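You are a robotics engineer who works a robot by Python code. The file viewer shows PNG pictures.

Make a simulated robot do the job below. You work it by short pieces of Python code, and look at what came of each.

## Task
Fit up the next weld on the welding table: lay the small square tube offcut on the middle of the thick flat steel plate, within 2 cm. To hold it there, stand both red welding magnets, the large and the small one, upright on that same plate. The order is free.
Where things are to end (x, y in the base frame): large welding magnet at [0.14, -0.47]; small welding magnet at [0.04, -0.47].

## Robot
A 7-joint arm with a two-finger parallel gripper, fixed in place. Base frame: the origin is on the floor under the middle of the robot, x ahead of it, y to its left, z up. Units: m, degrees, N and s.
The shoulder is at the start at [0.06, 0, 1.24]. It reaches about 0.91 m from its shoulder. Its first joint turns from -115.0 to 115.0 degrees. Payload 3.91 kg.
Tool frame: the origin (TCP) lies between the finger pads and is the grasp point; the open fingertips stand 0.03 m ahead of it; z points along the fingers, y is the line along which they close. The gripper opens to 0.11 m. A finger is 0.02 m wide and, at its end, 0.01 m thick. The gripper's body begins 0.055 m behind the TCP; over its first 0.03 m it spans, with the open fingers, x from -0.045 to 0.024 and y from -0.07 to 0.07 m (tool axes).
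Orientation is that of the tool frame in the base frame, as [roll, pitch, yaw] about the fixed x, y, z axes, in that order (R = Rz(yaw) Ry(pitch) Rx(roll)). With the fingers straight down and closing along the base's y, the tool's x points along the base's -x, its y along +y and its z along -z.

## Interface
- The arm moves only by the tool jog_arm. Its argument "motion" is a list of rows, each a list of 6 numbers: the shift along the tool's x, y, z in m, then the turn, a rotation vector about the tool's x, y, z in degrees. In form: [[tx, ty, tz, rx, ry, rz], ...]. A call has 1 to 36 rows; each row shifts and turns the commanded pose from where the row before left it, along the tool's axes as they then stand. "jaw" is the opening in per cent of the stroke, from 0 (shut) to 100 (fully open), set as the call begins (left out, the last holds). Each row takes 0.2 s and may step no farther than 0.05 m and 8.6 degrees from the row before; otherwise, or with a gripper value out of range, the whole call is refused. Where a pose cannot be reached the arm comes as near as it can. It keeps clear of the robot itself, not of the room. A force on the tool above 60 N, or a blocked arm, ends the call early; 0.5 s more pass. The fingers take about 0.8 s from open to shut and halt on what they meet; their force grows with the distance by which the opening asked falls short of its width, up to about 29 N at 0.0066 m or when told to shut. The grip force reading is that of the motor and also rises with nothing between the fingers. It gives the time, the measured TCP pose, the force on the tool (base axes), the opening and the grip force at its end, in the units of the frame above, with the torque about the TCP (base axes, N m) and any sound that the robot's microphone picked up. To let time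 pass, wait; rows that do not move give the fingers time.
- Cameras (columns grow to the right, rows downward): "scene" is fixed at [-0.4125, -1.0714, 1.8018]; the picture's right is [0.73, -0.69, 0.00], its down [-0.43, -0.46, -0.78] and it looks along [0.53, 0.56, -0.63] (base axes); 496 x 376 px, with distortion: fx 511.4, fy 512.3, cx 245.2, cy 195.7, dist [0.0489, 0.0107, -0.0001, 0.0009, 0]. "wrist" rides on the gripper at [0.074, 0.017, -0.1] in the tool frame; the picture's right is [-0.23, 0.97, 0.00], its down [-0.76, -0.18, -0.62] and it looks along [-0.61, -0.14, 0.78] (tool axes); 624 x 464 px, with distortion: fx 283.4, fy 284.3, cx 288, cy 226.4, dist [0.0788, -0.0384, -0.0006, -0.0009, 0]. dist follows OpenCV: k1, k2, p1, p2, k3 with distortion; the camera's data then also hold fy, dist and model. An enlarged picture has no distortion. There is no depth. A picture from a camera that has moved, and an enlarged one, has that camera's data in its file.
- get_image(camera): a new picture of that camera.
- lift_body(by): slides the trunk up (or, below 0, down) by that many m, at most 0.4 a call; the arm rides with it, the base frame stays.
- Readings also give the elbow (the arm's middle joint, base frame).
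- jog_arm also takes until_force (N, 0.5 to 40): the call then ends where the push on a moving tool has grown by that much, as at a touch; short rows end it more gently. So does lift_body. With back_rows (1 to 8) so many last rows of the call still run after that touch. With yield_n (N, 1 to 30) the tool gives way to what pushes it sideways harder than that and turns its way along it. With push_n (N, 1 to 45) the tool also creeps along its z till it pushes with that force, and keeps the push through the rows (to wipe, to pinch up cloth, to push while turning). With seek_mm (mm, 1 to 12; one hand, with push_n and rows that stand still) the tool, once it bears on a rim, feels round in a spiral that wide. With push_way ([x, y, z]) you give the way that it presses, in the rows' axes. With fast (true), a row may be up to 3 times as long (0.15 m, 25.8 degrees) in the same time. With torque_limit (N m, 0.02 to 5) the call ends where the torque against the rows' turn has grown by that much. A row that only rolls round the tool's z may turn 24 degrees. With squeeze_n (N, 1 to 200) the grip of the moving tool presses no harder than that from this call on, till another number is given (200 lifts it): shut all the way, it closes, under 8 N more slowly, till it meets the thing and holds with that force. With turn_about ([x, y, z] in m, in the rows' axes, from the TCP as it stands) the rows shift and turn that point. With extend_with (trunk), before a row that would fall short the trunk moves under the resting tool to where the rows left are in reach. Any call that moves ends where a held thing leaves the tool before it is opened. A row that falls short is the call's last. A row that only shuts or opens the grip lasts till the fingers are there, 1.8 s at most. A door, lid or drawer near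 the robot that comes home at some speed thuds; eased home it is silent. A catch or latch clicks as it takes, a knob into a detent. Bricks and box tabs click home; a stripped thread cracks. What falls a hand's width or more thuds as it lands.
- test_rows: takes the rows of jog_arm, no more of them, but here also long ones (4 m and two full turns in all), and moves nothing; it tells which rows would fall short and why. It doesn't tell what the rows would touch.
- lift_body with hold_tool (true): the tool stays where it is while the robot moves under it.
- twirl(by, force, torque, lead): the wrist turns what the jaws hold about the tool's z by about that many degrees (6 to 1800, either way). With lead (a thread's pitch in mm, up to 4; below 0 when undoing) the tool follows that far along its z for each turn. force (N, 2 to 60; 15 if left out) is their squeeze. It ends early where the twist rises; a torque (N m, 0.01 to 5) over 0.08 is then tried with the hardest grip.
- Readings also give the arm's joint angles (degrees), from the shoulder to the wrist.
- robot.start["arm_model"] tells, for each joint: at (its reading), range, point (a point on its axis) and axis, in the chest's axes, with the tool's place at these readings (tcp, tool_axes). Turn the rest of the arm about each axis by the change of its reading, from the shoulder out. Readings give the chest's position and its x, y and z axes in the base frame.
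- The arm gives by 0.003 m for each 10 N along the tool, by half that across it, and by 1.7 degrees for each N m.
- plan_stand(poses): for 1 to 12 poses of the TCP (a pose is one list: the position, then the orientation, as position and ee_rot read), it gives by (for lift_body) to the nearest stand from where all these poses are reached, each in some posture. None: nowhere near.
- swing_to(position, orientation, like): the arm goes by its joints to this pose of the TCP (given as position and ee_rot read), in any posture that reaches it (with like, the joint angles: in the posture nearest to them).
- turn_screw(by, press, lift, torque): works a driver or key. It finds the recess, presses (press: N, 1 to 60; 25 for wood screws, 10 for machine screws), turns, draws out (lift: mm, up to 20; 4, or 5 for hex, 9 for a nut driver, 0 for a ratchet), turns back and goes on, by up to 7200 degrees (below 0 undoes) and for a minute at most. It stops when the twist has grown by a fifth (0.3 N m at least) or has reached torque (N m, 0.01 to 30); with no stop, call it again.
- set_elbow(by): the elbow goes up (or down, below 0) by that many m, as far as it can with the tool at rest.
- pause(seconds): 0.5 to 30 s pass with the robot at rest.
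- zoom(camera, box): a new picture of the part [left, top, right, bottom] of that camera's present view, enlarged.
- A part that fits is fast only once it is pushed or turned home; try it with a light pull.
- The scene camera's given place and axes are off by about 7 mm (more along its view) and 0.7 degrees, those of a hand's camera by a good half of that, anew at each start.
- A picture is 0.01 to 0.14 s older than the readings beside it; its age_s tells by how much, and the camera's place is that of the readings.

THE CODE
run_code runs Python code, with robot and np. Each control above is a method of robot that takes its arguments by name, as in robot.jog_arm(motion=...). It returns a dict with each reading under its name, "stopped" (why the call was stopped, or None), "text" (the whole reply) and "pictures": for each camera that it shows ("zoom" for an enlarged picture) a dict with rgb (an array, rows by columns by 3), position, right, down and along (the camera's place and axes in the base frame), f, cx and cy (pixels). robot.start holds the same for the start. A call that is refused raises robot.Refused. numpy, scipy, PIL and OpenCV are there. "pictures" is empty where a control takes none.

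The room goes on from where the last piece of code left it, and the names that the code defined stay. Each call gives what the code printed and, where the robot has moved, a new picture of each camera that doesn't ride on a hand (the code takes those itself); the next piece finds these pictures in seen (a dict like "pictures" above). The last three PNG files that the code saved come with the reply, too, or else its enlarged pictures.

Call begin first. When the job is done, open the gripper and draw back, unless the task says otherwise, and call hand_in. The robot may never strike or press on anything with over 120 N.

Request:
begin()

```text
The code runs in /workdir/runs/start0.
t: 0.0
position: [0.4593, -0.1003, 1.2261]
ee_rot: [-179.9, 0.0, 179.9]
ft_force: [0.5, 0.1, -0.1]
ft_torque: [0.02, -0.01, -0.04]
width: 0.1101
finger_force: 0.1
joint angles: [9.1, 16.9, -6.0, 112.8, 2.2, 50.4, -16.2]
elbow: [0.2031, -0.0279, 1.5997]
trunk travel left (down, up): [-0.825, 0.165]
chest position: [-0.0004, -0.0003, 1.2397]
chest axes: [[1.0, 0.0, -0.0002], [0.0, 1.0, 0.0], [0.0002, 0.0, 1.0]]
at 0 s; pictures: scene
```

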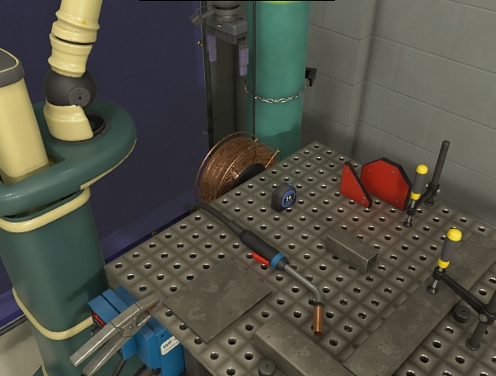

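```python
from PIL import Image
print(robot.start.keys())
print(robot.start['text'])
print(robot.start['arm_model'])
for k,v in robot.start['pictures'].items():
    print(k,{a:b for a,b in v.items() if a!='rgb'})
r=robot.get_image(camera='wrist')
print(r['text'])
print({a:b for a,b in r['pictures']['wrist'].items() if a!='rgb'})
Image.fromarray(r['pictures']['wrist']['rgb']).save('w0.png')
z=robot.zoom(camera='scene',box=[248,120,496,376])
Image.fromarray(z['pictures']['zoom']['rgb']).save('z0.png')
print({a:b for a,b in z['pictures']['zoom'].items() if a!='rgb'}, z['pictures']['zoom']['rgb'].shape)
z=robot.zoom(camera='scene',box=[80,180,340,376])
Image.fromarray(z['pictures']['zoom']['rgb']).save('z1.png')
```

```text
dict_keys(['stopped', 'text', 't', 'position', 'ee_rot', 'ft_force', 'ft_torque', 'width', 'finger_force', 'joint angles', 'elbow', 'trunk travel left (down, up)', 'chest position', 'chest axes', 'pictures', 'arm_model'])
t: 0.0
position: [0.4593, -0.1003, 1.2261]
ee_rot: [-179.9, 0.0, 179.9]
ft_force: [0.5, 0.1, -0.1]
ft_torque: [0.02, -0.01, -0.04]
width: 0.1101
finger_force: 0.1
joint angles: [9.1, 16.9, -6.0, 112.8, 2.2, 50.4, -16.2]
elbow: [0.2031, -0.0279, 1.5997]
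trunk travel left (down, up): [-0.825, 0.165]
chest position: [-0.0004, -0.0003, 1.2397]
chest axes: [[1.0, 0.0, -0.0002], [0.0, 1.0, 0.0], [0.0002, 0.0, 1.0]]
{'at': [9.12, 16.9, -6.0, 112.78, 2.16, 50.39, -16.18], 'range': [[-112.0, 112.0], [-18.0, 155.0], [-147.0, 147.0], [2.0, 147.0], [-164.0, 164.0], [-115.0, 115.0], [-172.0, 172.0]], 'point': [[0.0598, 0.0, -0.0998], [0.0598, 0.0, 0.0002], [0.0932, -0.0054, 0.1117], [0.2059, -0.0275, 0.3611], [0.303, -0.0543, 0.3265], [0.4597, -0.1001, 0.1916], [0.4598, -0.1002, 0.1216]], 'axis': [[0.0002, 0.0, -1.0], [0.1585, 0.9874, 0.0], [0.2869, -0.0461, 0.9568], [0.2563, 0.9661, -0.0303], [0.7399, -0.2163, -0.637], [0.2796, 0.9601, -0.0013], [0.0004, -0.0015, -1.0]], 'slides': [False, False, False, False, False, False, False], 'tcp': [0.4598, -0.1004, -0.0134], 'tool_axes': [[-1.0, 0.0009, -0.0004], [0.0009, 1.0, -0.0015], [0.0004, -0.0015, -1.0]]}
scene {'position': array([-0.4125, -1.0714,  1.8018]), 'right': array([ 0.7252, -0.6886,  0.    ]), 'down': array([-0.4344, -0.4575, -0.7759]), 'along': array([ 0.5343,  0.5627, -0.6308]), 'f': 511.4, 'cx': 245.2, 'cy': 195.7, 'fy': 512.3, 'dist': array([ 0.0489,  0.0107, -0.0001,  0.0009,  0.    ]), 'model': 'radial', 'age_s': 0.081}
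wrist {'position': array([ 0.3872, -0.0822,  1.3264]), 'right': array([ 2.283e-01,  9.736e-01, -6.000e-04]), 'down': array([ 0.7603, -0.1779,  0.6247]), 'along': array([ 0.6081, -0.1431, -0.7808]), 'f': 283.4, 'cx': 288.0, 'cy': 226.4, 'fy': 284.3, 'dist': array([ 0.0788, -0.0384, -0.0006, -0.0009,  0.    ]), 'model': 'radial', 'age_s': 0.091}
taken
{'position': array([ 0.3872, -0.0822,  1.3264]), 'right': array([ 2.283e-01,  9.736e-01, -6.000e-04]), 'down': array([ 0.7603, -0.1779,  0.6247]), 'along': array([ 0.6081, -0.1431, -0.7808]), 'f': 283.4, 'cx': 288.0, 'cy': 226.4, 'fy': 284.3, 'dist': array([ 0.0788, -0.0384, -0.0006, -0.0009,  0.    ]), 'model': 'radial', 'age_s': 0.091}
{'position': array([-0.4125, -1.0714,  1.8018]), 'right': array([ 0.7252, -0.6886,  0.    ]), 'down': array([-0.4344, -0.4575, -0.7759]), 'along': array([ 0.5343,  0.5627, -0.6308]), 'f': 754.3, 'cx': 118.4, 'cy': 111.2, 'age_s': 0.081} (375, 496, 3)
at 0 s; pictures: w0.png, z0.png, z1.png
```

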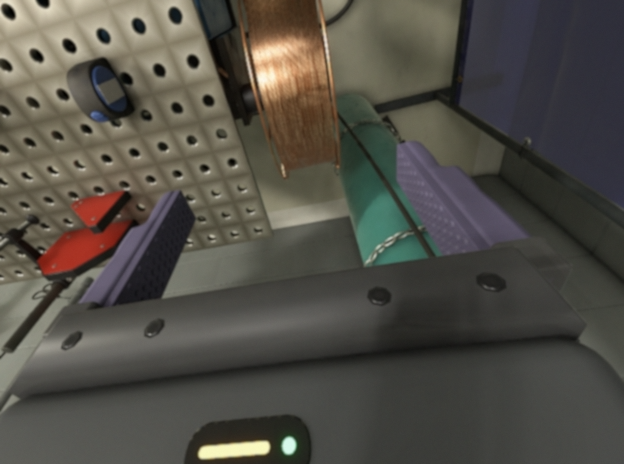

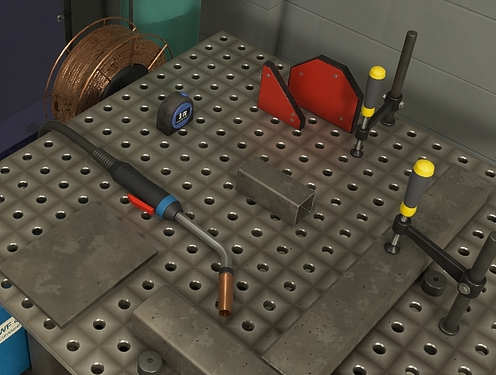

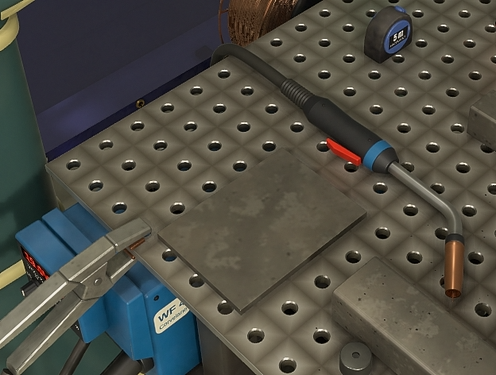

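```python
import cv2
from scipy.spatial.transform import Rotation as Rot
def ray(c,u,v):
    fy=c.get('fy',c['f'])
    if 'dist' in c:
        K=np.array([[c['f'],0,c['cx']],[0,fy,c['cy']],[0,0,1.]])
        x,y=cv2.undistortPointsIter(np.array([[[u,v]]],float),K,np.array(c['dist'],float),None,None,(3,50,1e-9))[0,0]
    else:
        x=(u-c['cx'])/c['f'];y=(v-c['cy'])/fy
    d=x*np.array(c['right'])+y*np.array(c['down'])+np.array(c['along'])
    return np.array(c['position']),d/np.linalg.norm(d)
def onz(c,u,v,z):
    o,d=ray(c,u,v);return o+d*(z-o[2])/d[2]
def proj(c,P):
    P=np.atleast_2d(P)-c['position']
    X=np.stack([P@c['right'],P@c['down'],P@c['along']],1)
    fy=c.get('fy',c['f'])
    K=np.array([[c['f'],0,c['cx']],[0,fy,c['cy']],[0,0,1.]])
    return cv2.projectPoints(X,np.zeros(3),np.zeros(3),K,np.array(c.get('dist',np.zeros(5)),float))[0][:,0]
def tri(obs):
    A=np.zeros((3,3));b=np.zeros(3);R=[]
    for c,u,v in obs:
        o,d=ray(c,u,v);M=np.eye(3)-np.outer(d,d);A+=M;b+=M@o;R.append((o,M))
    p=np.linalg.solve(A,b)
    return p,[round(float(np.linalg.norm(M@(p-o))),4) for o,M in R]
np.set_printoptions(precision=4,suppress=True)
S0=robot.start['pictures']['scene'];W0=r['pictures']['wrist']
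print(tri([(S0,288,198),(W0,110,90)]))
print('table corner',tri([(S0,316,141),(W0,272,235)]))
for zt in [0.8,0.85,0.9]:
    print(zt,[onz(S0,u,v,zt) for u,v in [(163,299),(228,257),(272,291),(207,342)]])
```

```text
(array([ 0.4367, -0.3487,  0.891 ]), [0.0021, 0.0021])
table corner (array([ 0.7435, -0.1993,  0.8783]), [0.0059, 0.0059])
0.8 [array([ 0.0086, -0.3315,  0.8   ]), array([ 0.2216, -0.336 ,  0.8   ]), array([ 0.223 , -0.5003,  0.8   ]), array([ 0.0072, -0.5021,  0.8   ])]
0.85 [array([-0.0125, -0.3684,  0.85  ]), array([ 0.1899, -0.3727,  0.85  ]), array([ 0.1913, -0.5288,  0.85  ]), array([-0.0137, -0.5305,  0.85  ])]
0.9 [array([-0.0335, -0.4053,  0.9   ]), array([ 0.1583, -0.4094,  0.9   ]), array([ 0.1596, -0.5573,  0.9   ]), array([-0.0347, -0.5589,  0.9   ])]
at 0 s; pictures: none, as the robot has not moved
```

```python
zt=0.86
for n,(u,v) in dict(sm_a=(342,194),sm_b=(368,209),lg_a=(364,192),lg_b=(403,211),clampfoot=(408,224),post=(429,202),tube_a=(326,249),tube_b=(365,274),tube_c=(377,266),clamp2foot=(432,290),post2=(473,345),nozzle=(318,335)).items():
    print(n,onz(S0,u,v,zt))
def pose():
    r=robot.get_image(camera='scene')
    return r
cur={}
def upd(r):
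    if 'position' in r:
        cur['p']=np.array(r['position'],float);cur['R']=Rot.from_euler('xyz',r['ee_rot'],degrees=True);cur['r']=r
    return r
upd(robot.start)
def Rdown(yaw=180,pitch=0,roll=180): return Rot.from_euler('xyz',[roll,pitch,yaw],degrees=True)
def rows_to(p,R=None,step=0.04,astep=7,p0=None,R0=None,n=None):
    p0=cur['p'] if p0 is None else np.array(p0);R0=cur['R'] if R0 is None else R0
    R=R0 if R is None else R
    p=np.array(p,float)
    rv=(R0.inv()*R).as_rotvec()
    if n is None: n=int(max(1,np.ceil(np.linalg.norm(p-p0)/step),np.ceil(np.degrees(np.linalg.norm(rv))/astep)))
    rows=[];Rc=R0
    for i in range(n):
        d=Rc.inv().apply((p-p0)/n)
        rows.append([float(x) for x in list(d)+list(np.degrees(rv/n))])
        Rc=Rc*Rot.from_rotvec(rv/n)
    return rows
def brief(r):
    print('stop',r.get('stopped'),'| p',r.get('position'),'rot',r.get('ee_rot'),'F',r.get('ft_force'),'T',r.get('ft_torque'),'w',r.get('width'),'ff',r.get('finger_force'),'q',r.get('joint angles'),'elb',r.get('elbow'))
print(robot.test_rows(motion=rows_to([0.42,-0.5,1.2],Rdown()))['text'])
print(robot.plan_stand(poses=[[0.09,-0.47,0.9,180,0,90],[0.6,-0.5,0.92,180,0,90],[0.55,-0.45,0.92,180,0,90],[0.4,-0.55,0.88,180,0,90]])['text'])
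print(robot.plan_stand(poses=[[0.09,-0.47,0.9,180,0,-90],[0.6,-0.5,0.92,180,0,-90],[0.55,-0.45,0.92,180,0,-90],[0.4,-0.55,0.88,180,0,-90]])['text'])
```

```text
sm_a [ 0.596  -0.4205  0.86  ]
sm_b [ 0.5954 -0.5127  0.86  ]
lg_a [ 0.65  -0.459  0.86 ]
lg_b [ 0.659  -0.5848  0.86  ]
clampfoot [ 0.6223 -0.6243  0.86  ]
post [ 0.7462 -0.6133  0.86  ]
tube_a [ 0.3865 -0.533   0.86  ]
tube_b [ 0.389  -0.6533  0.86  ]
tube_c [ 0.4324 -0.6577  0.86  ]
clamp2foot [ 0.4624 -0.7909  0.86  ]
post2 [ 0.3903 -0.9288  0.86  ]
nozzle [ 0.1693 -0.689   0.86  ]
every row is in reach
by: None
by: None
at 0 s; pictures: scene
```

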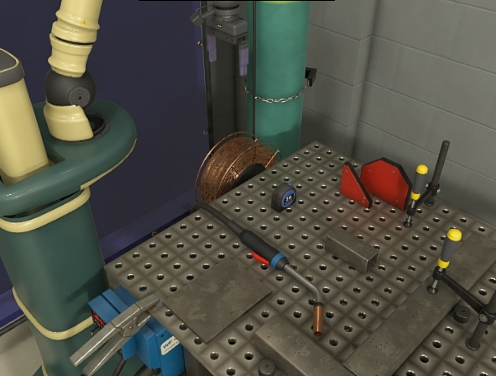

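```python
def go(p,R=None,step=0.04,astep=7,**kw):
    rows=rows_to(p,R,step,astep)
    out=None
    for i in range(0,len(rows),36):
        out=upd(robot.jog_arm(motion=rows[i:i+36],**kw))
        if out['stopped']: break
    brief(out);return out
shots={}
def shot(name,cam='wrist',scale=2):
    c=robot.get_image(camera=cam)['pictures'][cam];shots[name]=c
    im=Image.fromarray(c['rgb']);im=im.resize((im.width*scale,im.height*scale),Image.LANCZOS);im.save(name+'.png');return c
def zshot(name,cam,box,scale=2):
    c=robot.zoom(camera=cam,box=box)['pictures']['zoom'];shots[name]=c
    im=Image.fromarray(c['rgb']);im=im.resize((im.width*scale,im.height*scale),Image.LANCZOS);im.save(name+'.png');return c
go([0.40,-0.45,1.2],Rdown())
robot.pause(seconds=0.5)
shot('w1')
```

```text
stop None | p [0.4046, -0.4505, 1.2017] rot [-180.0, 0.0, -180.0] F [0.0, -0.1, -0.1] T [-0.03, 0.06, 0.01] w 0.1101 ff 0.0 q [46.7, 39.2, -10.0, 78.9, 7.1, 62.5, -57.8] elb [0.2428, -0.2057, 1.5193]
at 3 s; pictures: scene, w1.png
```

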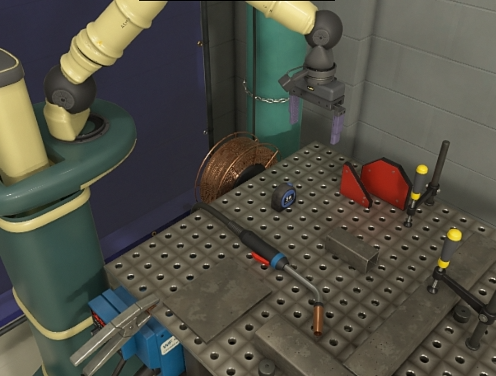

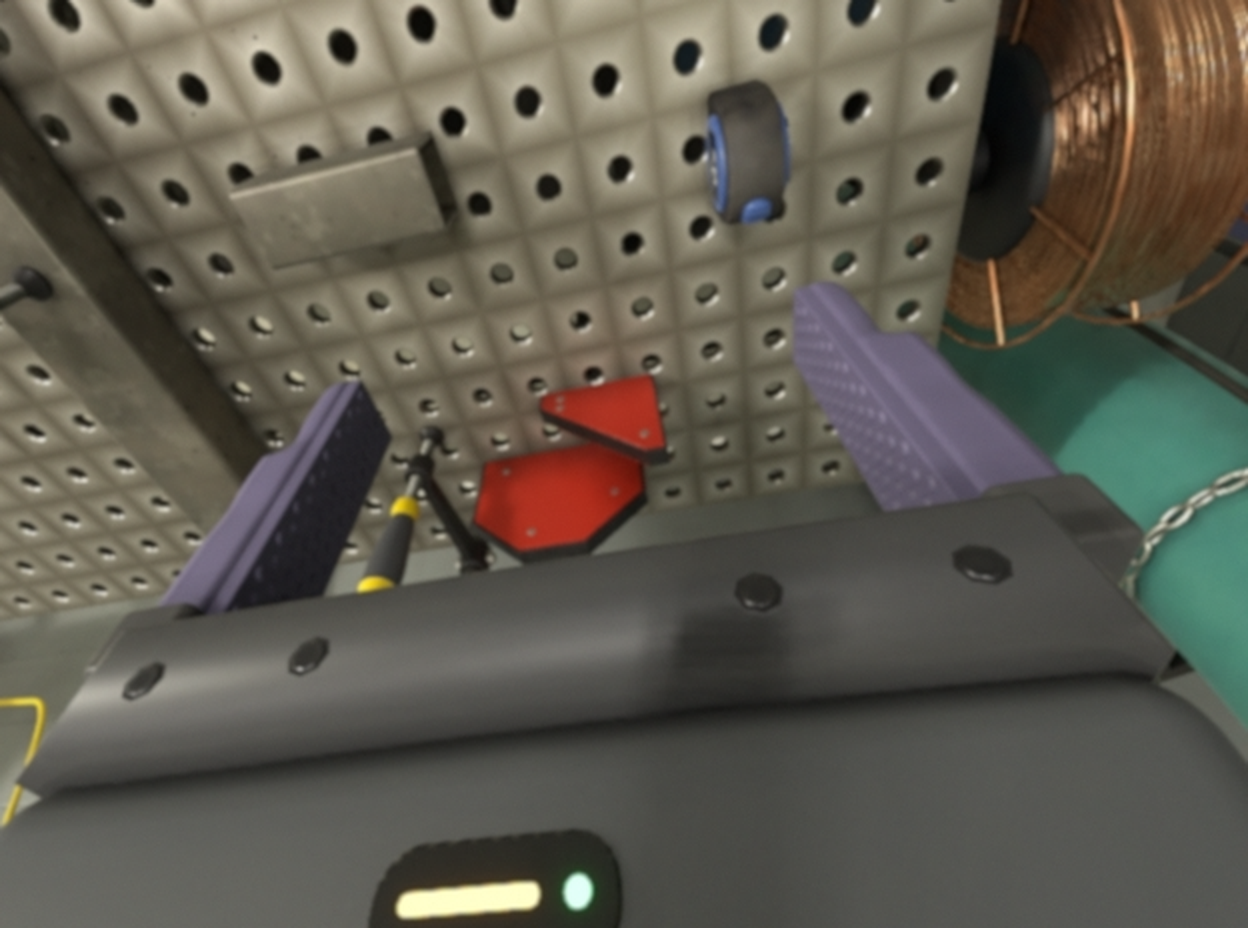

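```python
go([0.40,-0.58,1.14],Rdown(180,0))
robot.pause(seconds=0.5)
shot('w2')
go([0.22,-0.52,1.14],Rdown(180,0))
robot.pause(seconds=0.5)
shot('w3')
go([0.03,-0.49,1.12],Rdown(180,0))
robot.pause(seconds=0.5)
shot('w4')
```

```text
stop None | p [0.3973, -0.581, 1.1376] rot [180.0, 0.1, 180.0] F [-1.1, -0.4, -0.3] T [-0.03, -0.03, -0.01] w 0.1101 ff 0.0 q [57.0, 62.5, -8.7, 42.7, 8.0, 75.3, -63.1] elb [0.2521, -0.305, 1.3861]
stop None | p [0.2195, -0.5215, 1.1421] rot [-179.9, 0.2, 180.0] F [0.3, 0.3, 0.2] T [0.04, 0.0, -0.01] w 0.1101 ff 0.0 q [67.7, 40.1, -8.2, 89.0, 6.9, 51.2, -78.3] elb [0.1577, -0.2593, 1.5125]
stop None | p [0.0318, -0.4877, 1.118] rot [179.8, -0.1, -180.0] F [-0.4, 0.1, 0.4] T [0.02, 0.01, 0.02] w 0.1101 ff 0.0 q [86.8, 35.8, -9.3, 103.5, 8.0, 41.6, -100.3] elb [0.0695, -0.2561, 1.5324]
at 9 s; pictures: scene, w2.png, w3.png, w4.png
```

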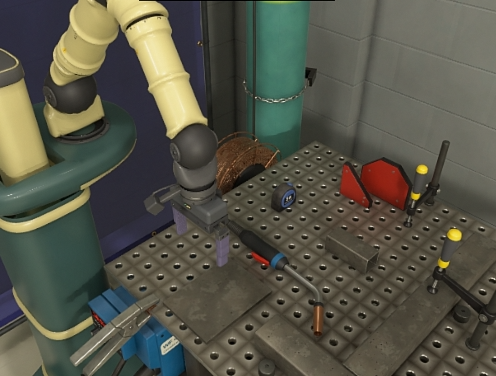

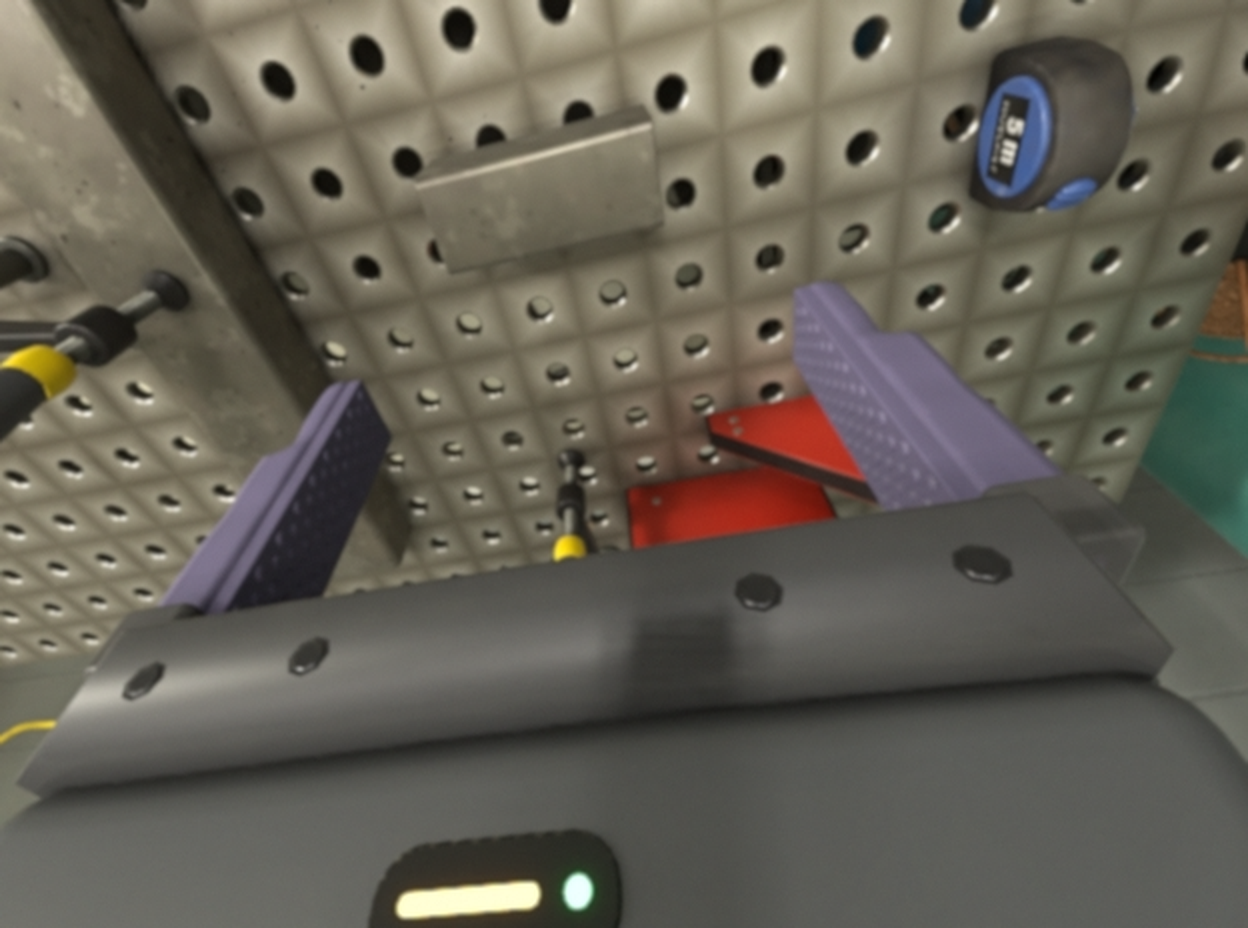

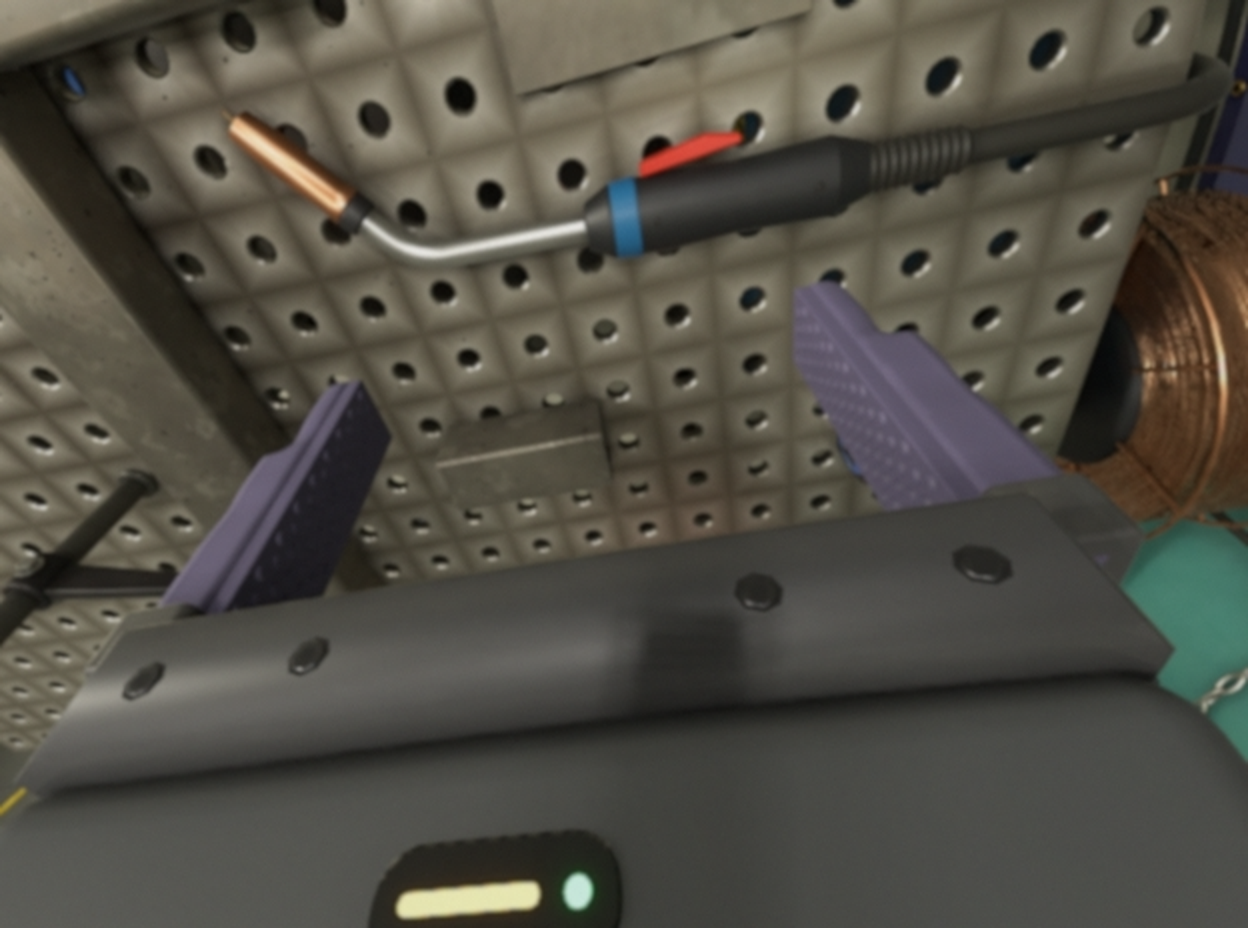

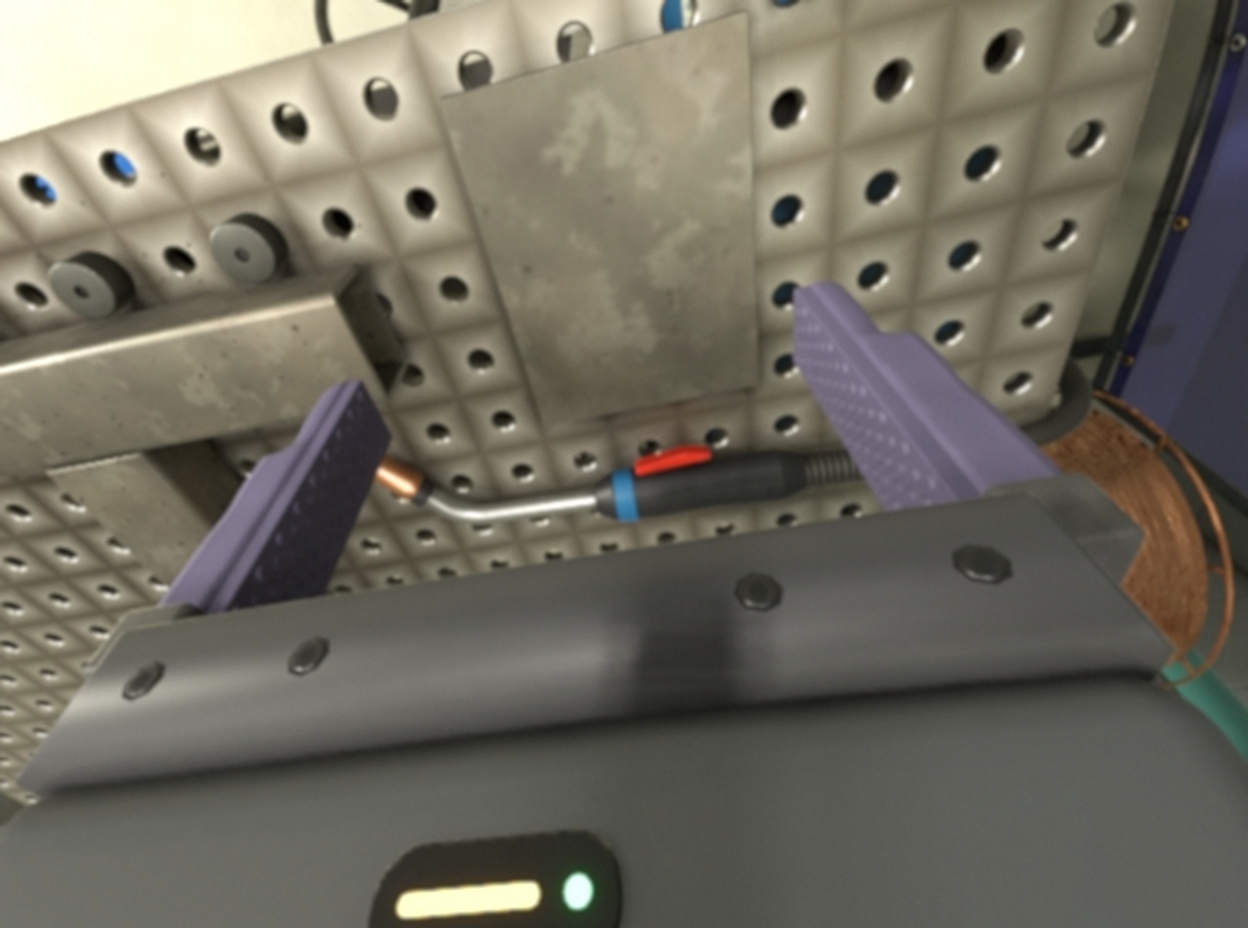

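```python
for k in ['w1','w2','w3','w4']:
    c=shots[k];print(k,c['position'],c['right'],c['along'])
H={'w1':[(65,15),(122,108),(194,88),(267,67),(343,46),(422,23),(175,192),(453,121),(528,101),(606,79),(688,56),(773,32),(479,203),(548,187),(620,168),(856,106),(943,84),(221,264),(502,273),(566,258),(632,243),(702,227),(849,190),(930,171),(261,325),(319,313),(378,300),(440,287),(581,320),(643,307),(708,293),(774,278),(845,262),(917,245),(712,350),(774,337),(715,401),(775,390),(723,484),(776,475),(830,467),(482,396),(405,357),(462,346),(520,334)],
'w2':[(193,104),(278,79),(367,54),(459,28),(247,202),(327,183),(407,161),(672,92),(768,65),(871,36),(681,192),(769,170),(862,147),(367,267),(294,285),(400,339),(469,323),(540,308),(613,292),(689,275),(769,257),(853,237),(944,217),(1133,175),(1164,74),(1228,155),(770,329),(931,296),(1016,278),(1105,260),(1195,242),(696,345),(625,359),(558,373),(492,386),(429,398),(999,348),(1081,333),(1165,317),(573,427),(637,416),(512,439),(453,449)],
'w3':[(152,57),(239,32),(211,160),(374,119),(461,96),(261,248),(412,213),(490,194),(572,174),(843,102),(943,75),(1047,49),(1151,25),(304,322),(372,307),(443,292),(515,276),(916,263),(1003,244),(1095,224),(403,371),(469,358),(536,344),(605,330),(678,314),(753,298),(986,318),(1071,301),(685,377),(755,364),(692,431),(756,420),(697,477),(758,467),(703,520),(761,511),(821,502)],
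'w4':[(38,188),(119,166),(203,145),(290,122),(381,98),(475,70),(575,42),(31,295),(178,260),(338,222),(421,202),(789,107),(893,78),(1003,50),(1114,23),(454,289),(787,210),(882,186),(982,162),(1086,137),(480,359),(874,275),(964,255),(1060,234),(503,420),(438,432),(949,332),(1038,314),(521,472),(585,461),(786,425),(1018,382)]}
def px(u,v,s=2): return (u+0.5)/s-0.5,(v+0.5)/s-0.5
for k in H:
    P=np.array([onz(shots[k],*px(u,v),0.86) for u,v in H[k]])
    print(k);print(P[:,:2].round(3).tolist())
```

```text
w1 [ 0.3306 -0.4325  1.3011] [ 0.2292  0.9733 -0.0002] [ 0.6065 -0.1429 -0.7821]
w2 [ 0.3244 -0.5631  1.2384] [ 0.2292  0.9734 -0.0021] [ 0.6067 -0.1445 -0.7818]
w3 [ 0.1474 -0.5043  1.2414] [ 0.2286  0.9735 -0.0031] [ 0.6058 -0.1448 -0.7823]
w4 [-0.0419 -0.4707  1.219 ] [0.2278 0.9737 0.0032] [ 0.6026 -0.1384 -0.7859]
w1
[[0.275, -0.735], [0.326, -0.736], [0.326, -0.683], [0.326, -0.632], [0.327, -0.58], [0.327, -0.528], [0.378, -0.736], [0.379, -0.528], [0.379, -0.476], [0.379, -0.424], [0.38, -0.372], [0.38, -0.32], [0.43, -0.529], [0.431, -0.477], [0.431, -0.425], [0.433, -0.268], [0.433, -0.216], [0.43, -0.736], [0.483, -0.529], [0.483, -0.477], [0.484, -0.425], [0.484, -0.372], [0.484, -0.269], [0.485, -0.216], [0.481, -0.736], [0.482, -0.685], [0.482, -0.633], [0.483, -0.58], [0.535, -0.477], [0.536, -0.425], [0.537, -0.372], [0.537, -0.321], [0.537, -0.268], [0.537, -0.217], [0.589, -0.373], [0.589, -0.321], [0.642, -0.375], [0.643, -0.321], [0.747, -0.375], [0.747, -0.322], [0.748, -0.27], [0.588, -0.582], [0.535, -0.634], [0.536, -0.582], [0.536, -0.53]]
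w2
[[0.327, -0.785], [0.327, -0.732], [0.327, -0.68], [0.328, -0.628], [0.379, -0.786], [0.38, -0.733], [0.379, -0.68], [0.381, -0.522], [0.381, -0.471], [0.381, -0.418], [0.433, -0.523], [0.433, -0.471], [0.434, -0.418], [0.432, -0.733], [0.433, -0.786], [0.485, -0.734], [0.484, -0.681], [0.485, -0.628], [0.485, -0.576], [0.486, -0.523], [0.486, -0.471], [0.486, -0.419], [0.487, -0.366], [0.488, -0.261], [0.435, -0.261], [0.488, -0.208], [0.539, -0.471], [0.54, -0.365], [0.54, -0.314], [0.54, -0.261], [0.541, -0.208], [0.539, -0.524], [0.538, -0.577], [0.538, -0.629], [0.538, -0.682], [0.538, -0.734], [0.593, -0.313], [0.594, -0.261], [0.594, -0.208], [0.591, -0.63], [0.592, -0.576], [0.591, -0.682], [0.59, -0.734]]
w3
[[0.126, -0.736], [0.127, -0.684], [0.177, -0.736], [0.178, -0.632], [0.178, -0.58], [0.229, -0.737], [0.23, -0.632], [0.23, -0.58], [0.231, -0.528], [0.231, -0.371], [0.231, -0.319], [0.232, -0.267], [0.232, -0.214], [0.282, -0.737], [0.282, -0.685], [0.282, -0.633], [0.283, -0.581], [0.337, -0.318], [0.337, -0.267], [0.338, -0.214], [0.335, -0.686], [0.335, -0.633], [0.335, -0.581], [0.336, -0.528], [0.336, -0.475], [0.336, -0.423], [0.39, -0.266], [0.39, -0.214], [0.389, -0.476], [0.389, -0.423], [0.441, -0.476], [0.442, -0.424], [0.493, -0.477], [0.493, -0.425], [0.548, -0.477], [0.548, -0.424], [0.548, -0.371]]
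w4
[[-0.024, -0.789], [-0.024, -0.736], [-0.023, -0.685], [-0.023, -0.633], [-0.022, -0.58], [-0.023, -0.528], [-0.023, -0.475], [0.029, -0.843], [0.029, -0.739], [0.029, -0.633], [0.029, -0.58], [0.031, -0.37], [0.031, -0.318], [0.032, -0.265], [0.032, -0.213], [0.083, -0.581], [0.084, -0.37], [0.084, -0.318], [0.084, -0.265], [0.084, -0.212], [0.135, -0.581], [0.137, -0.317], [0.137, -0.265], [0.138, -0.212], [0.189, -0.581], [0.188, -0.634], [0.19, -0.265], [0.19, -0.211], [0.242, -0.583], [0.243, -0.529], [0.244, -0.371], [0.243, -0.212]]
at 9 s; pictures: none, as the robot has not moved
```

```python
from scipy.optimize import least_squares
def corr(c,x):
    M=np.stack([c['right'],c['down'],c['along']],1)
    M2=M@Rot.from_rotvec(x[:3]).as_matrix()
    d=dict(c);d['position']=c['position']+M@x[3:6];d['right'],d['down'],d['along']=M2.T
    return d
IJ={}
for k in H:
    P=np.array([onz(shots[k],*px(u,v),0.88) for u,v in H[k]])
    IJ[k]=np.round((P[:,:2]-np.array([0.3765,-0.524]))/0.05)
    print(k,((P[:,:2]-IJ[k]*0.05).mean(0)),(P[:,:2]-IJ[k]*0.05).std(0))
def gridpt(g,ij):
    a=g[3];Rm=np.array([[np.cos(a),-np.sin(a)],[np.sin(a),np.cos(a)]])
    xy=g[:2]+(ij*g[4])@Rm.T
    return np.c_[xy,np.full(len(xy),g[2])]
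def res(x):
    out=[]
    for k in H:
        c=corr(shots[k],x[:6])
        uv=np.array([px(u,v) for u,v in H[k]])
        out.append((proj(c,gridpt(x[6:],IJ[k]))-uv).ravel())
    out.append(x[:3]/np.radians(0.4)*0.5);out.append(x[3:6]/0.004*0.5)
    return np.concatenate(out)
s=least_squares(res,np.r_[np.zeros(6),0.3765,-0.524,0.88,0,0.05],loss='soft_l1',x_scale=0.001)
print(np.degrees(s.x[:3]),s.x[3:6],s.x[6:],np.sqrt(np.mean(s.fun**2)))
XW=s.x[:6];G=s.x[6:]
```

```text
w1 [ 0.3769 -0.5248] [0.001  0.0015]
w2 [ 0.3775 -0.5254] [0.0011 0.0011]
w3 [ 0.3763 -0.5271] [0.0009 0.0016]
w4 [ 0.3764 -0.525 ] [0.0008 0.0016]
[ 0.2613  0.0755 -0.4109] [-0.0007  0.0047 -0.0055] [ 0.3758 -0.5264  0.8838  0.001   0.0501] 0.5524812884980989
at 9 s; pictures: none, as the robot has not moved
```

```python
def C(k): return corr(shots[k],XW) if k.startswith('w') else shots[k]
def T(*o): return tri([(C(k),*px(u,v)) for k,u,v in o])
def Z(k,u,v,z): return onz(C(k),*px(u,v),z)
print('tube')
for a,b,c in zip([(416,184),(652,121),(663,224),(449,272)],[(231,197),(418,146),(447,229),(274,268)],[(437,467),(603,433),(611,478),(455,508)]):
    print(T(('w2',*a),('w1',*b),('w3',*c)))
print('plate')
P=np.array([Z('w4',u,v,0.892) for u,v in [(443,97),(747,13),(757,385),(541,425)]]);print(P,P.mean(0))
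print(T(('w4',541,425),('w3',521,95)),T(('w4',757,385),('w3',810,12)))
print('small');
for u,v in [(541,396),(653,376)]: print(Z('w1',u,v,G[2]))
print('large');
for u,v in [(485,463),]: print(Z('w1',u,v,G[2]))
print(Z('w2',628,489,G[2]),Z('w2',706,416,G[2]))
zshot('s_mag','scene',[325,135,455,233])
for ps in [[0.09,-0.47,0.92,180,0,90],[0.09,-0.47,0.92,180,0,-90],[0.39,-0.6,0.91,180,0,90],[0.39,-0.6,0.91,180,0,-90],[0.575,-0.47,0.93,180,0,90],[0.575,-0.47,0.93,180,0,-90],[0.635,-0.54,0.95,180,0,90],[0.635,-0.54,0.95,180,0,-90]]:
    print(ps,robot.plan_stand(poses=[ps])['text'])
```

```text
tube
(array([ 0.3793, -0.6616,  0.9338]), [0.0008, 0.0007, 0.0012])
(array([ 0.3782, -0.5408,  0.9303]), [0.0003, 0.0004, 0.0001])
(array([ 0.427 , -0.5428,  0.9235]), [0.002, 0.0005, 0.0015])
(array([ 0.4257, -0.6647,  0.9277]), [0.0018, 0.001, 0.0027])
plate
[[-0.0188 -0.5442  0.892 ]
 [-0.018  -0.397   0.892 ]
 [ 0.1822 -0.3968  0.892 ]
 [ 0.1815 -0.5485  0.892 ]] [ 0.0817 -0.4716  0.892 ]
(array([ 0.181 , -0.5466,  0.8931]), [0.0016, 0.0016]) (array([ 0.1811, -0.3981,  0.8932]), [0.001, 0.001])
small
[ 0.5874 -0.5257  0.8838]
[ 0.5892 -0.4265  0.8838]
large
[ 0.6491 -0.5983  0.8838]
[ 0.6502 -0.5952  0.8838] [ 0.5891 -0.5241  0.8838]
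[0.09, -0.47, 0.92, 180, 0, 90] by: 0.0
[0.09, -0.47, 0.92, 180, 0, -90] by: 0.0
[0.39, -0.6, 0.91, 180, 0, 90] by: None
[0.39, -0.6, 0.91, 180, 0, -90] by: None
[0.575, -0.47, 0.93, 180, 0, 90] by: None
[0.575, -0.47, 0.93, 180, 0, -90] by: None
[0.635, -0.54, 0.95, 180, 0, 90] by: None
[0.635, -0.54, 0.95, 180, 0, -90] by: None
at 9 s; pictures: scene, s_mag.png
```

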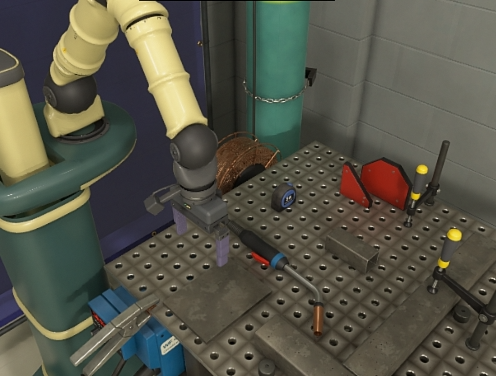

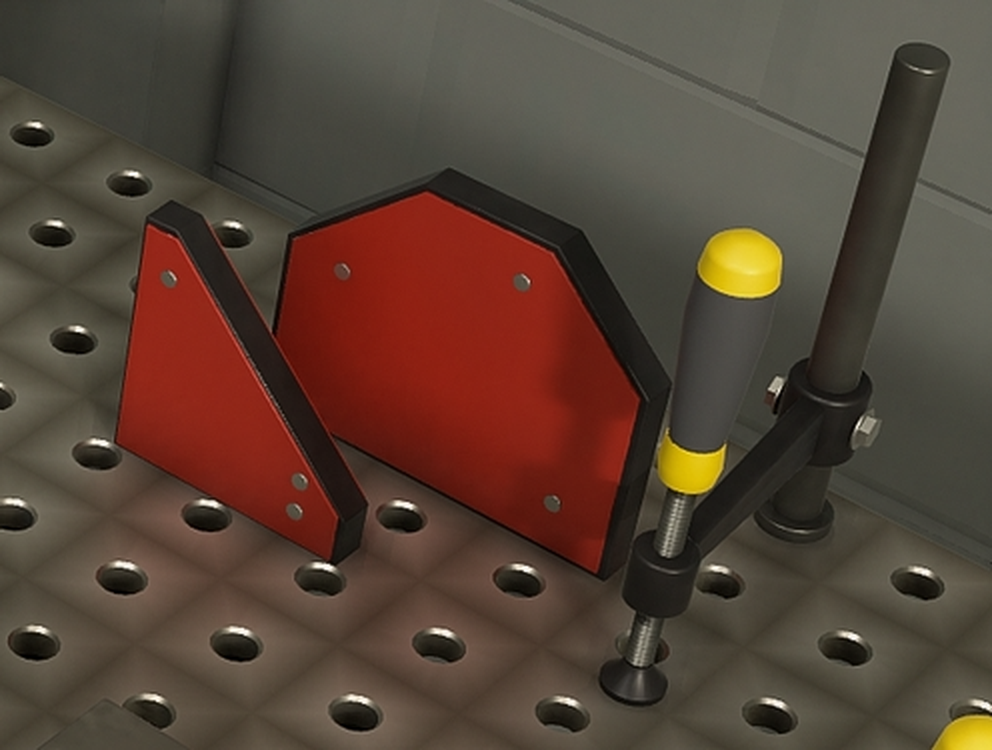

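```python
AM=robot.start['arm_model']
q0=np.array(AM['at']);PT=np.array(AM['point']);AX=np.array(AM['axis']);AX/=np.linalg.norm(AX,axis=1)[:,None];RG=np.array(AM['range'])
def fk(q,h=1.2397):
    R=np.eye(3);t=np.zeros(3);pts=[]
    for i in range(7):
        pts.append(R@PT[i]+t)
        Ri=Rot.from_rotvec(AX[i]*np.radians(q[i]-q0[i])).as_matrix()
        t=t+R@(PT[i]-Ri@PT[i]);R=R@Ri
    o=np.array([0,0,h])
    return R@np.array(AM['tcp'])+t+o,R@np.array(AM['tool_axes']).T,np.array(pts)+o
p,R_,pts=fk(cur['r']['joint angles'],cur['r']['chest position'][2]);print(p,R_,cur['r']['chest position'])
for q4 in [2,10,15,20,25,30,40,50,60]:
    q=q0.copy();q[3]=q4;_,_,pts=fk(q);print(q4,np.linalg.norm(pts[5]-pts[1]))
def Rlean(th,side):
    # fingers close along base x, tool z leaned toward -y by th; side=+1: tool y=+x
    s,c=np.sin(np.radians(th)),np.cos(np.radians(th))
    z=np.array([0,-s,-c]);y=np.array([side,0,0.]);return Rot.from_matrix(np.stack([np.cross(y,z),y,z],1))
def ps(p,R): return [float(a) for a in list(p)+list(R.as_euler('xyz',degrees=True))]
for nm,p in dict(tube=[0.403,-0.602,0.92],small=[0.596,-0.45,0.96],large=[0.66,-0.52,0.965],large2=[0.66,-0.50,0.965],pl_s=[0.04,-0.445,0.97],pl_l=[0.14,-0.45,0.975]).items():
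    for side in (1,-1):
        print(nm,side,[(th,robot.plan_stand(poses=[ps(p,Rlean(th,side))])['by']) for th in (10,20,30,45,55,65,80)])
```

```text
[ 0.0302 -0.487   1.117 ] [[-1.      0.0015 -0.0016]
 [ 0.0015  1.      0.0048]
 [ 0.0016  0.0048 -1.    ]] [-0.0, -0.0001, 1.2377]
2 0.7011787397035576
10 0.7038825369867842
15 0.7038518123824828
20 0.7024971537087916
25 0.6998212318403462
30 0.6958293247911645
40 0.6839316630216484
50 0.6668982321271619
60 0.6448641494039926
tube 1 [(10, -0.1), (20, -0.1), (30, -0.1), (45, -0.1), (55, -0.1), (65, -0.1), (80, -0.1)]
tube -1 [(10, -0.1), (20, -0.1), (30, -0.1), (45, -0.1), (55, -0.1), (65, -0.1), (80, -0.1)]
small 1 [(10, None), (20, 0.0), (30, -0.1), (45, -0.1), (55, -0.1), (65, -0.2), (80, -0.2)]
small -1 [(10, None), (20, 0.0), (30, -0.1), (45, -0.1), (55, -0.1), (65, -0.2), (80, -0.2)]
large 1 [(10, None), (20, None), (30, None), (45, None), (55, None), (65, None), (80, None)]
large -1 [(10, None), (20, None), (30, None), (45, None), (55, None), (65, None), (80, None)]
large2 1 [(10, None), (20, None), (30, None), (45, None), (55, None), (65, None), (80, None)]
large2 -1 [(10, None), (20, None), (30, None), (45, None), (55, None), (65, None), (80, None)]
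pl_s 1 [(10, 0.0), (20, 0.0), (30, 0.0), (45, 0.0), (55, 0.0), (65, 0.0), (80, 0.0)]
pl_s -1 [(10, 0.0), (20, 0.0), (30, 0.0), (45, 0.0), (55, 0.0), (65, 0.0), (80, 0.0)]
pl_l 1 [(10, 0.0), (20, 0.0), (30, 0.0), (45, 0.0), (55, 0.0), (65, 0.0), (80, 0.0)]
pl_l -1 [(10, 0.0), (20, 0.0), (30, 0.0), (45, 0.0), (55, 0.0), (65, 0.0), (80, 0.0)]
at 9 s; pictures: scene
```

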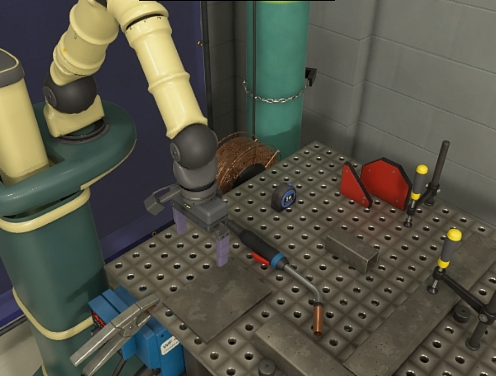

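```python
rows=rows_to([0.09,-0.45,1.08],Rlean(0,1));print(robot.test_rows(motion=rows)['text'])
go([0.09,-0.45,1.08],Rlean(0,1))
brief(upd(robot.pause(seconds=0.7)))
shot('w5')
zshot('s_body','scene',[0,60,260,257])
```

```text
every row is in reach
stop None | p [0.0873, -0.4502, 1.081] rot [-179.7, -0.3, 89.8] F [1.3, -1.0, -0.1] T [0.0, 0.03, 0.03] w 0.1101 ff 0.1 q [64.3, 39.4, -30.2, 112.9, 32.1, 36.3, -25.2] elb [0.1612, -0.2527, 1.5166]
stop None | p [0.0871, -0.4505, 1.0813] rot [-179.9, -0.3, 90.0] F [-0.6, 0.1, -0.2] T [-0.03, 0.01, 0.02] w 0.1101 ff 0.1 q [64.3, 39.4, -30.1, 112.8, 32.0, 36.4, -25.3] elb [0.1612, -0.2527, 1.5166]
at 12 s; pictures: scene, w5.png, s_body.png
```

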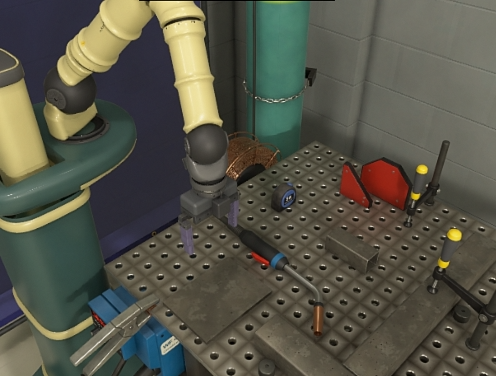

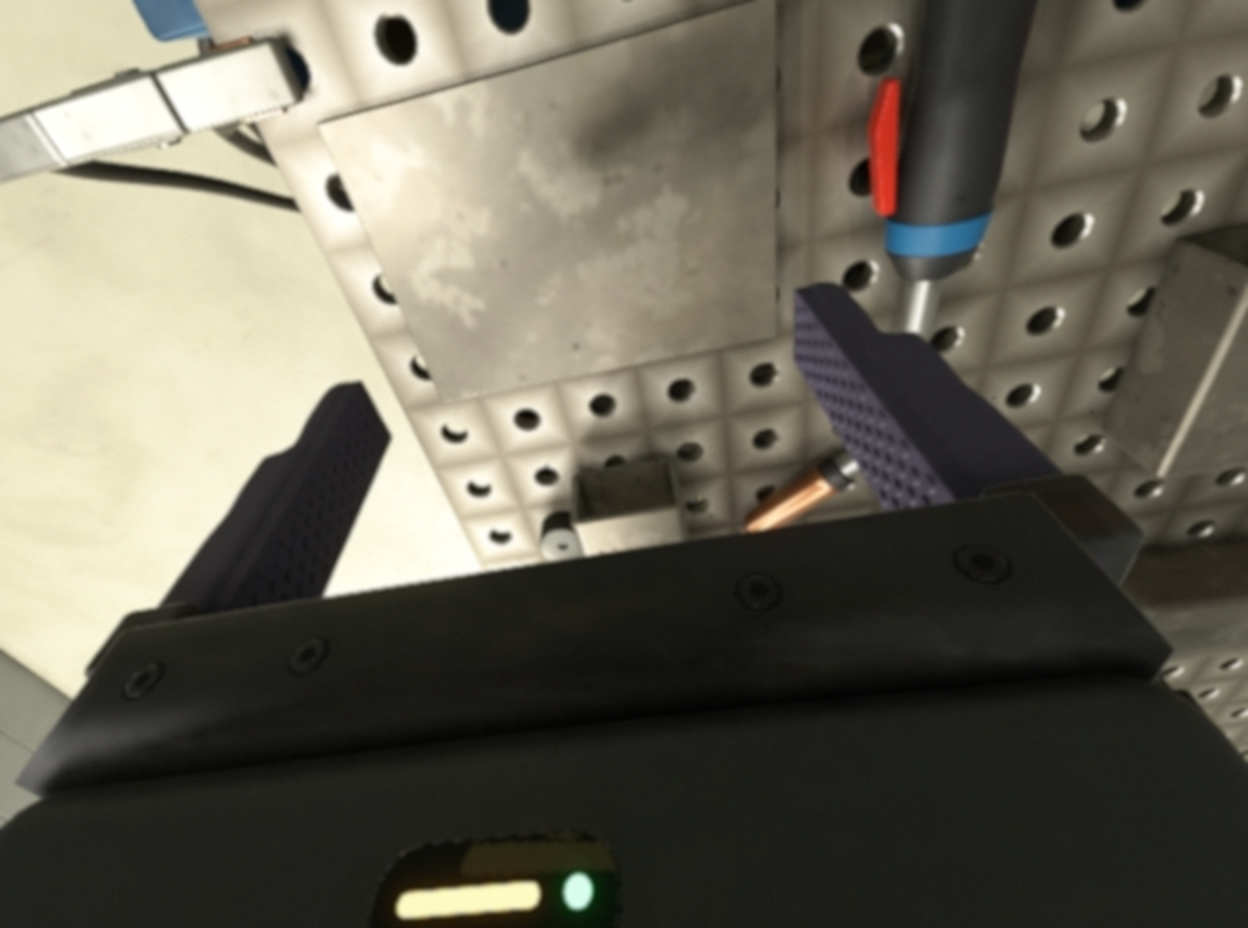

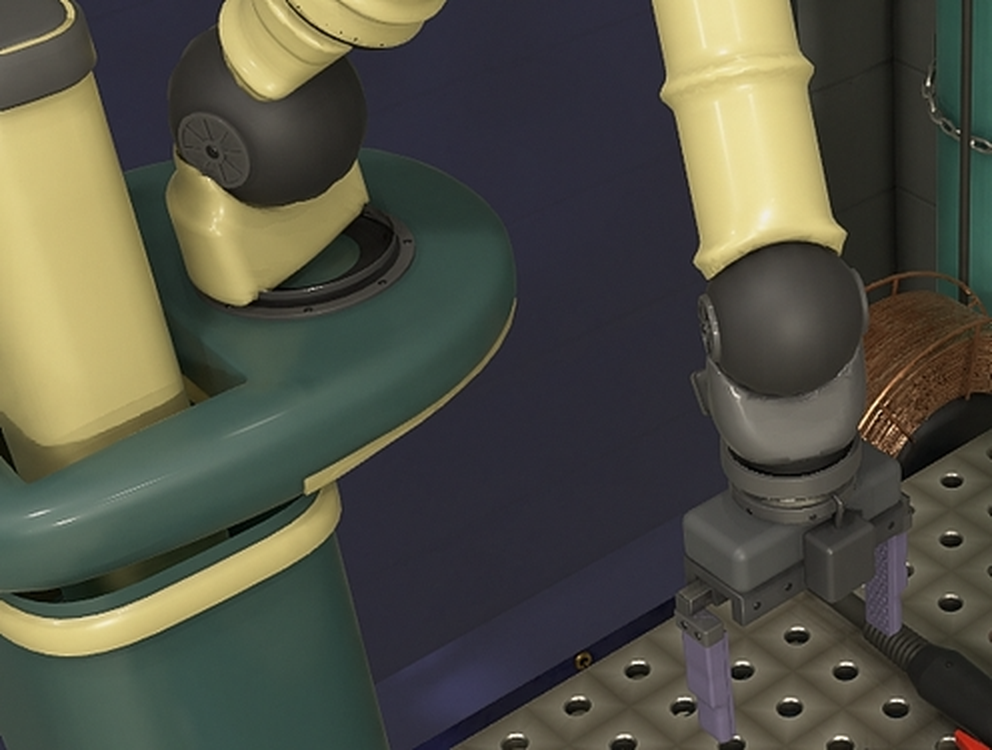

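```python
for u,v in [(515,300),(480,360),(400,425),(305,490),(100,570)]:
    print(Z('s_body',u,v,1.07))
H['w5']=[(396,39),(880,48),(1102,118),(1220,94),(1072,229),(1182,207),(860,275),(1045,319),(947,338),(1022,394),(763,374),(681,390),(602,405),(526,419),(454,433),(479,488),(546,476),(689,452),(765,438),(499,537),(1089,444)]
def refit():
    global XW,G
    for k in H:
        P=np.array([Z(k,u,v,G[2]) for u,v in H[k]])
        IJ[k]=np.round((P[:,:2]-G[:2])/0.05)
    s=least_squares(res,np.r_[XW,G],loss='soft_l1',x_scale=0.001)
    print(np.degrees(s.x[:3]),s.x[3:6],s.x[6:],np.sqrt(np.mean(s.fun**2)))
    XW=s.x[:6];G=s.x[6:]
refit()
for a,b in zip([(443,97),(747,13),(757,385),(541,425)],[(441,402),(319,124),None,(779,336)]):
    if b: print(T(('w4',*a),('w5',*b)))
go([0.403,-0.55,1.09],Rlean(15,1))
r=upd(robot.lift_body(by=-0.08,hold_tool=True));brief(r)
brief(upd(robot.pause(seconds=0.7)))
shot('w6')
```

```text
[ 0.1621 -0.0501  1.07  ]
[ 0.1042 -0.0951  1.07  ]
[ 0.0276 -0.1215  1.07  ]
[-0.0493 -0.1394  1.07  ]
[-0.1722 -0.1248  1.07  ]
[ 0.327   0.0683 -0.4017] [ 0.0008  0.0055 -0.0055] [ 0.3763 -0.525   0.8843  0.001   0.0501] 0.5596697670355146
(array([-0.0181, -0.542 ,  0.9006]), [0.0012, 0.0012])
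(array([-0.0177, -0.3967,  0.8971]), [0.0001, 0.0001])
(array([ 0.1828, -0.5475,  0.8916]), [0.0004, 0.0004])
stop None | p [0.4049, -0.5502, 1.0897] rot [-179.7, 15.2, 90.1] F [-0.2, -0.5, 0.6] T [0.01, -0.02, 0.01] w 0.1101 ff 0.0 q [35.8, 58.5, -37.7, 73.9, 32.6, 45.0, 14.1] elb [0.3287, -0.2238, 1.4143]
stop None | p [0.4033, -0.5502, 1.089] rot [-179.8, 15.4, 90.0] F [0.5, -0.5, 0.1] T [-0.01, -0.02, 0.01] w 0.1101 ff 0.1 q [34.6, 53.1, -41.7, 70.6, 30.6, 53.7, 15.1] elb [0.3163, -0.2093, 1.371]
stop None | p [0.4032, -0.5502, 1.0886] rot [-179.8, 15.4, 90.0] F [0.0, -0.3, -0.6] T [-0.02, 0.01, 0.03] w 0.1101 ff 0.0 q [34.6, 53.2, -41.7, 70.6, 30.6, 53.7, 15.1] elb [0.3149, -0.2074, 1.3699]
at 17 s; pictures: scene, w6.png
```

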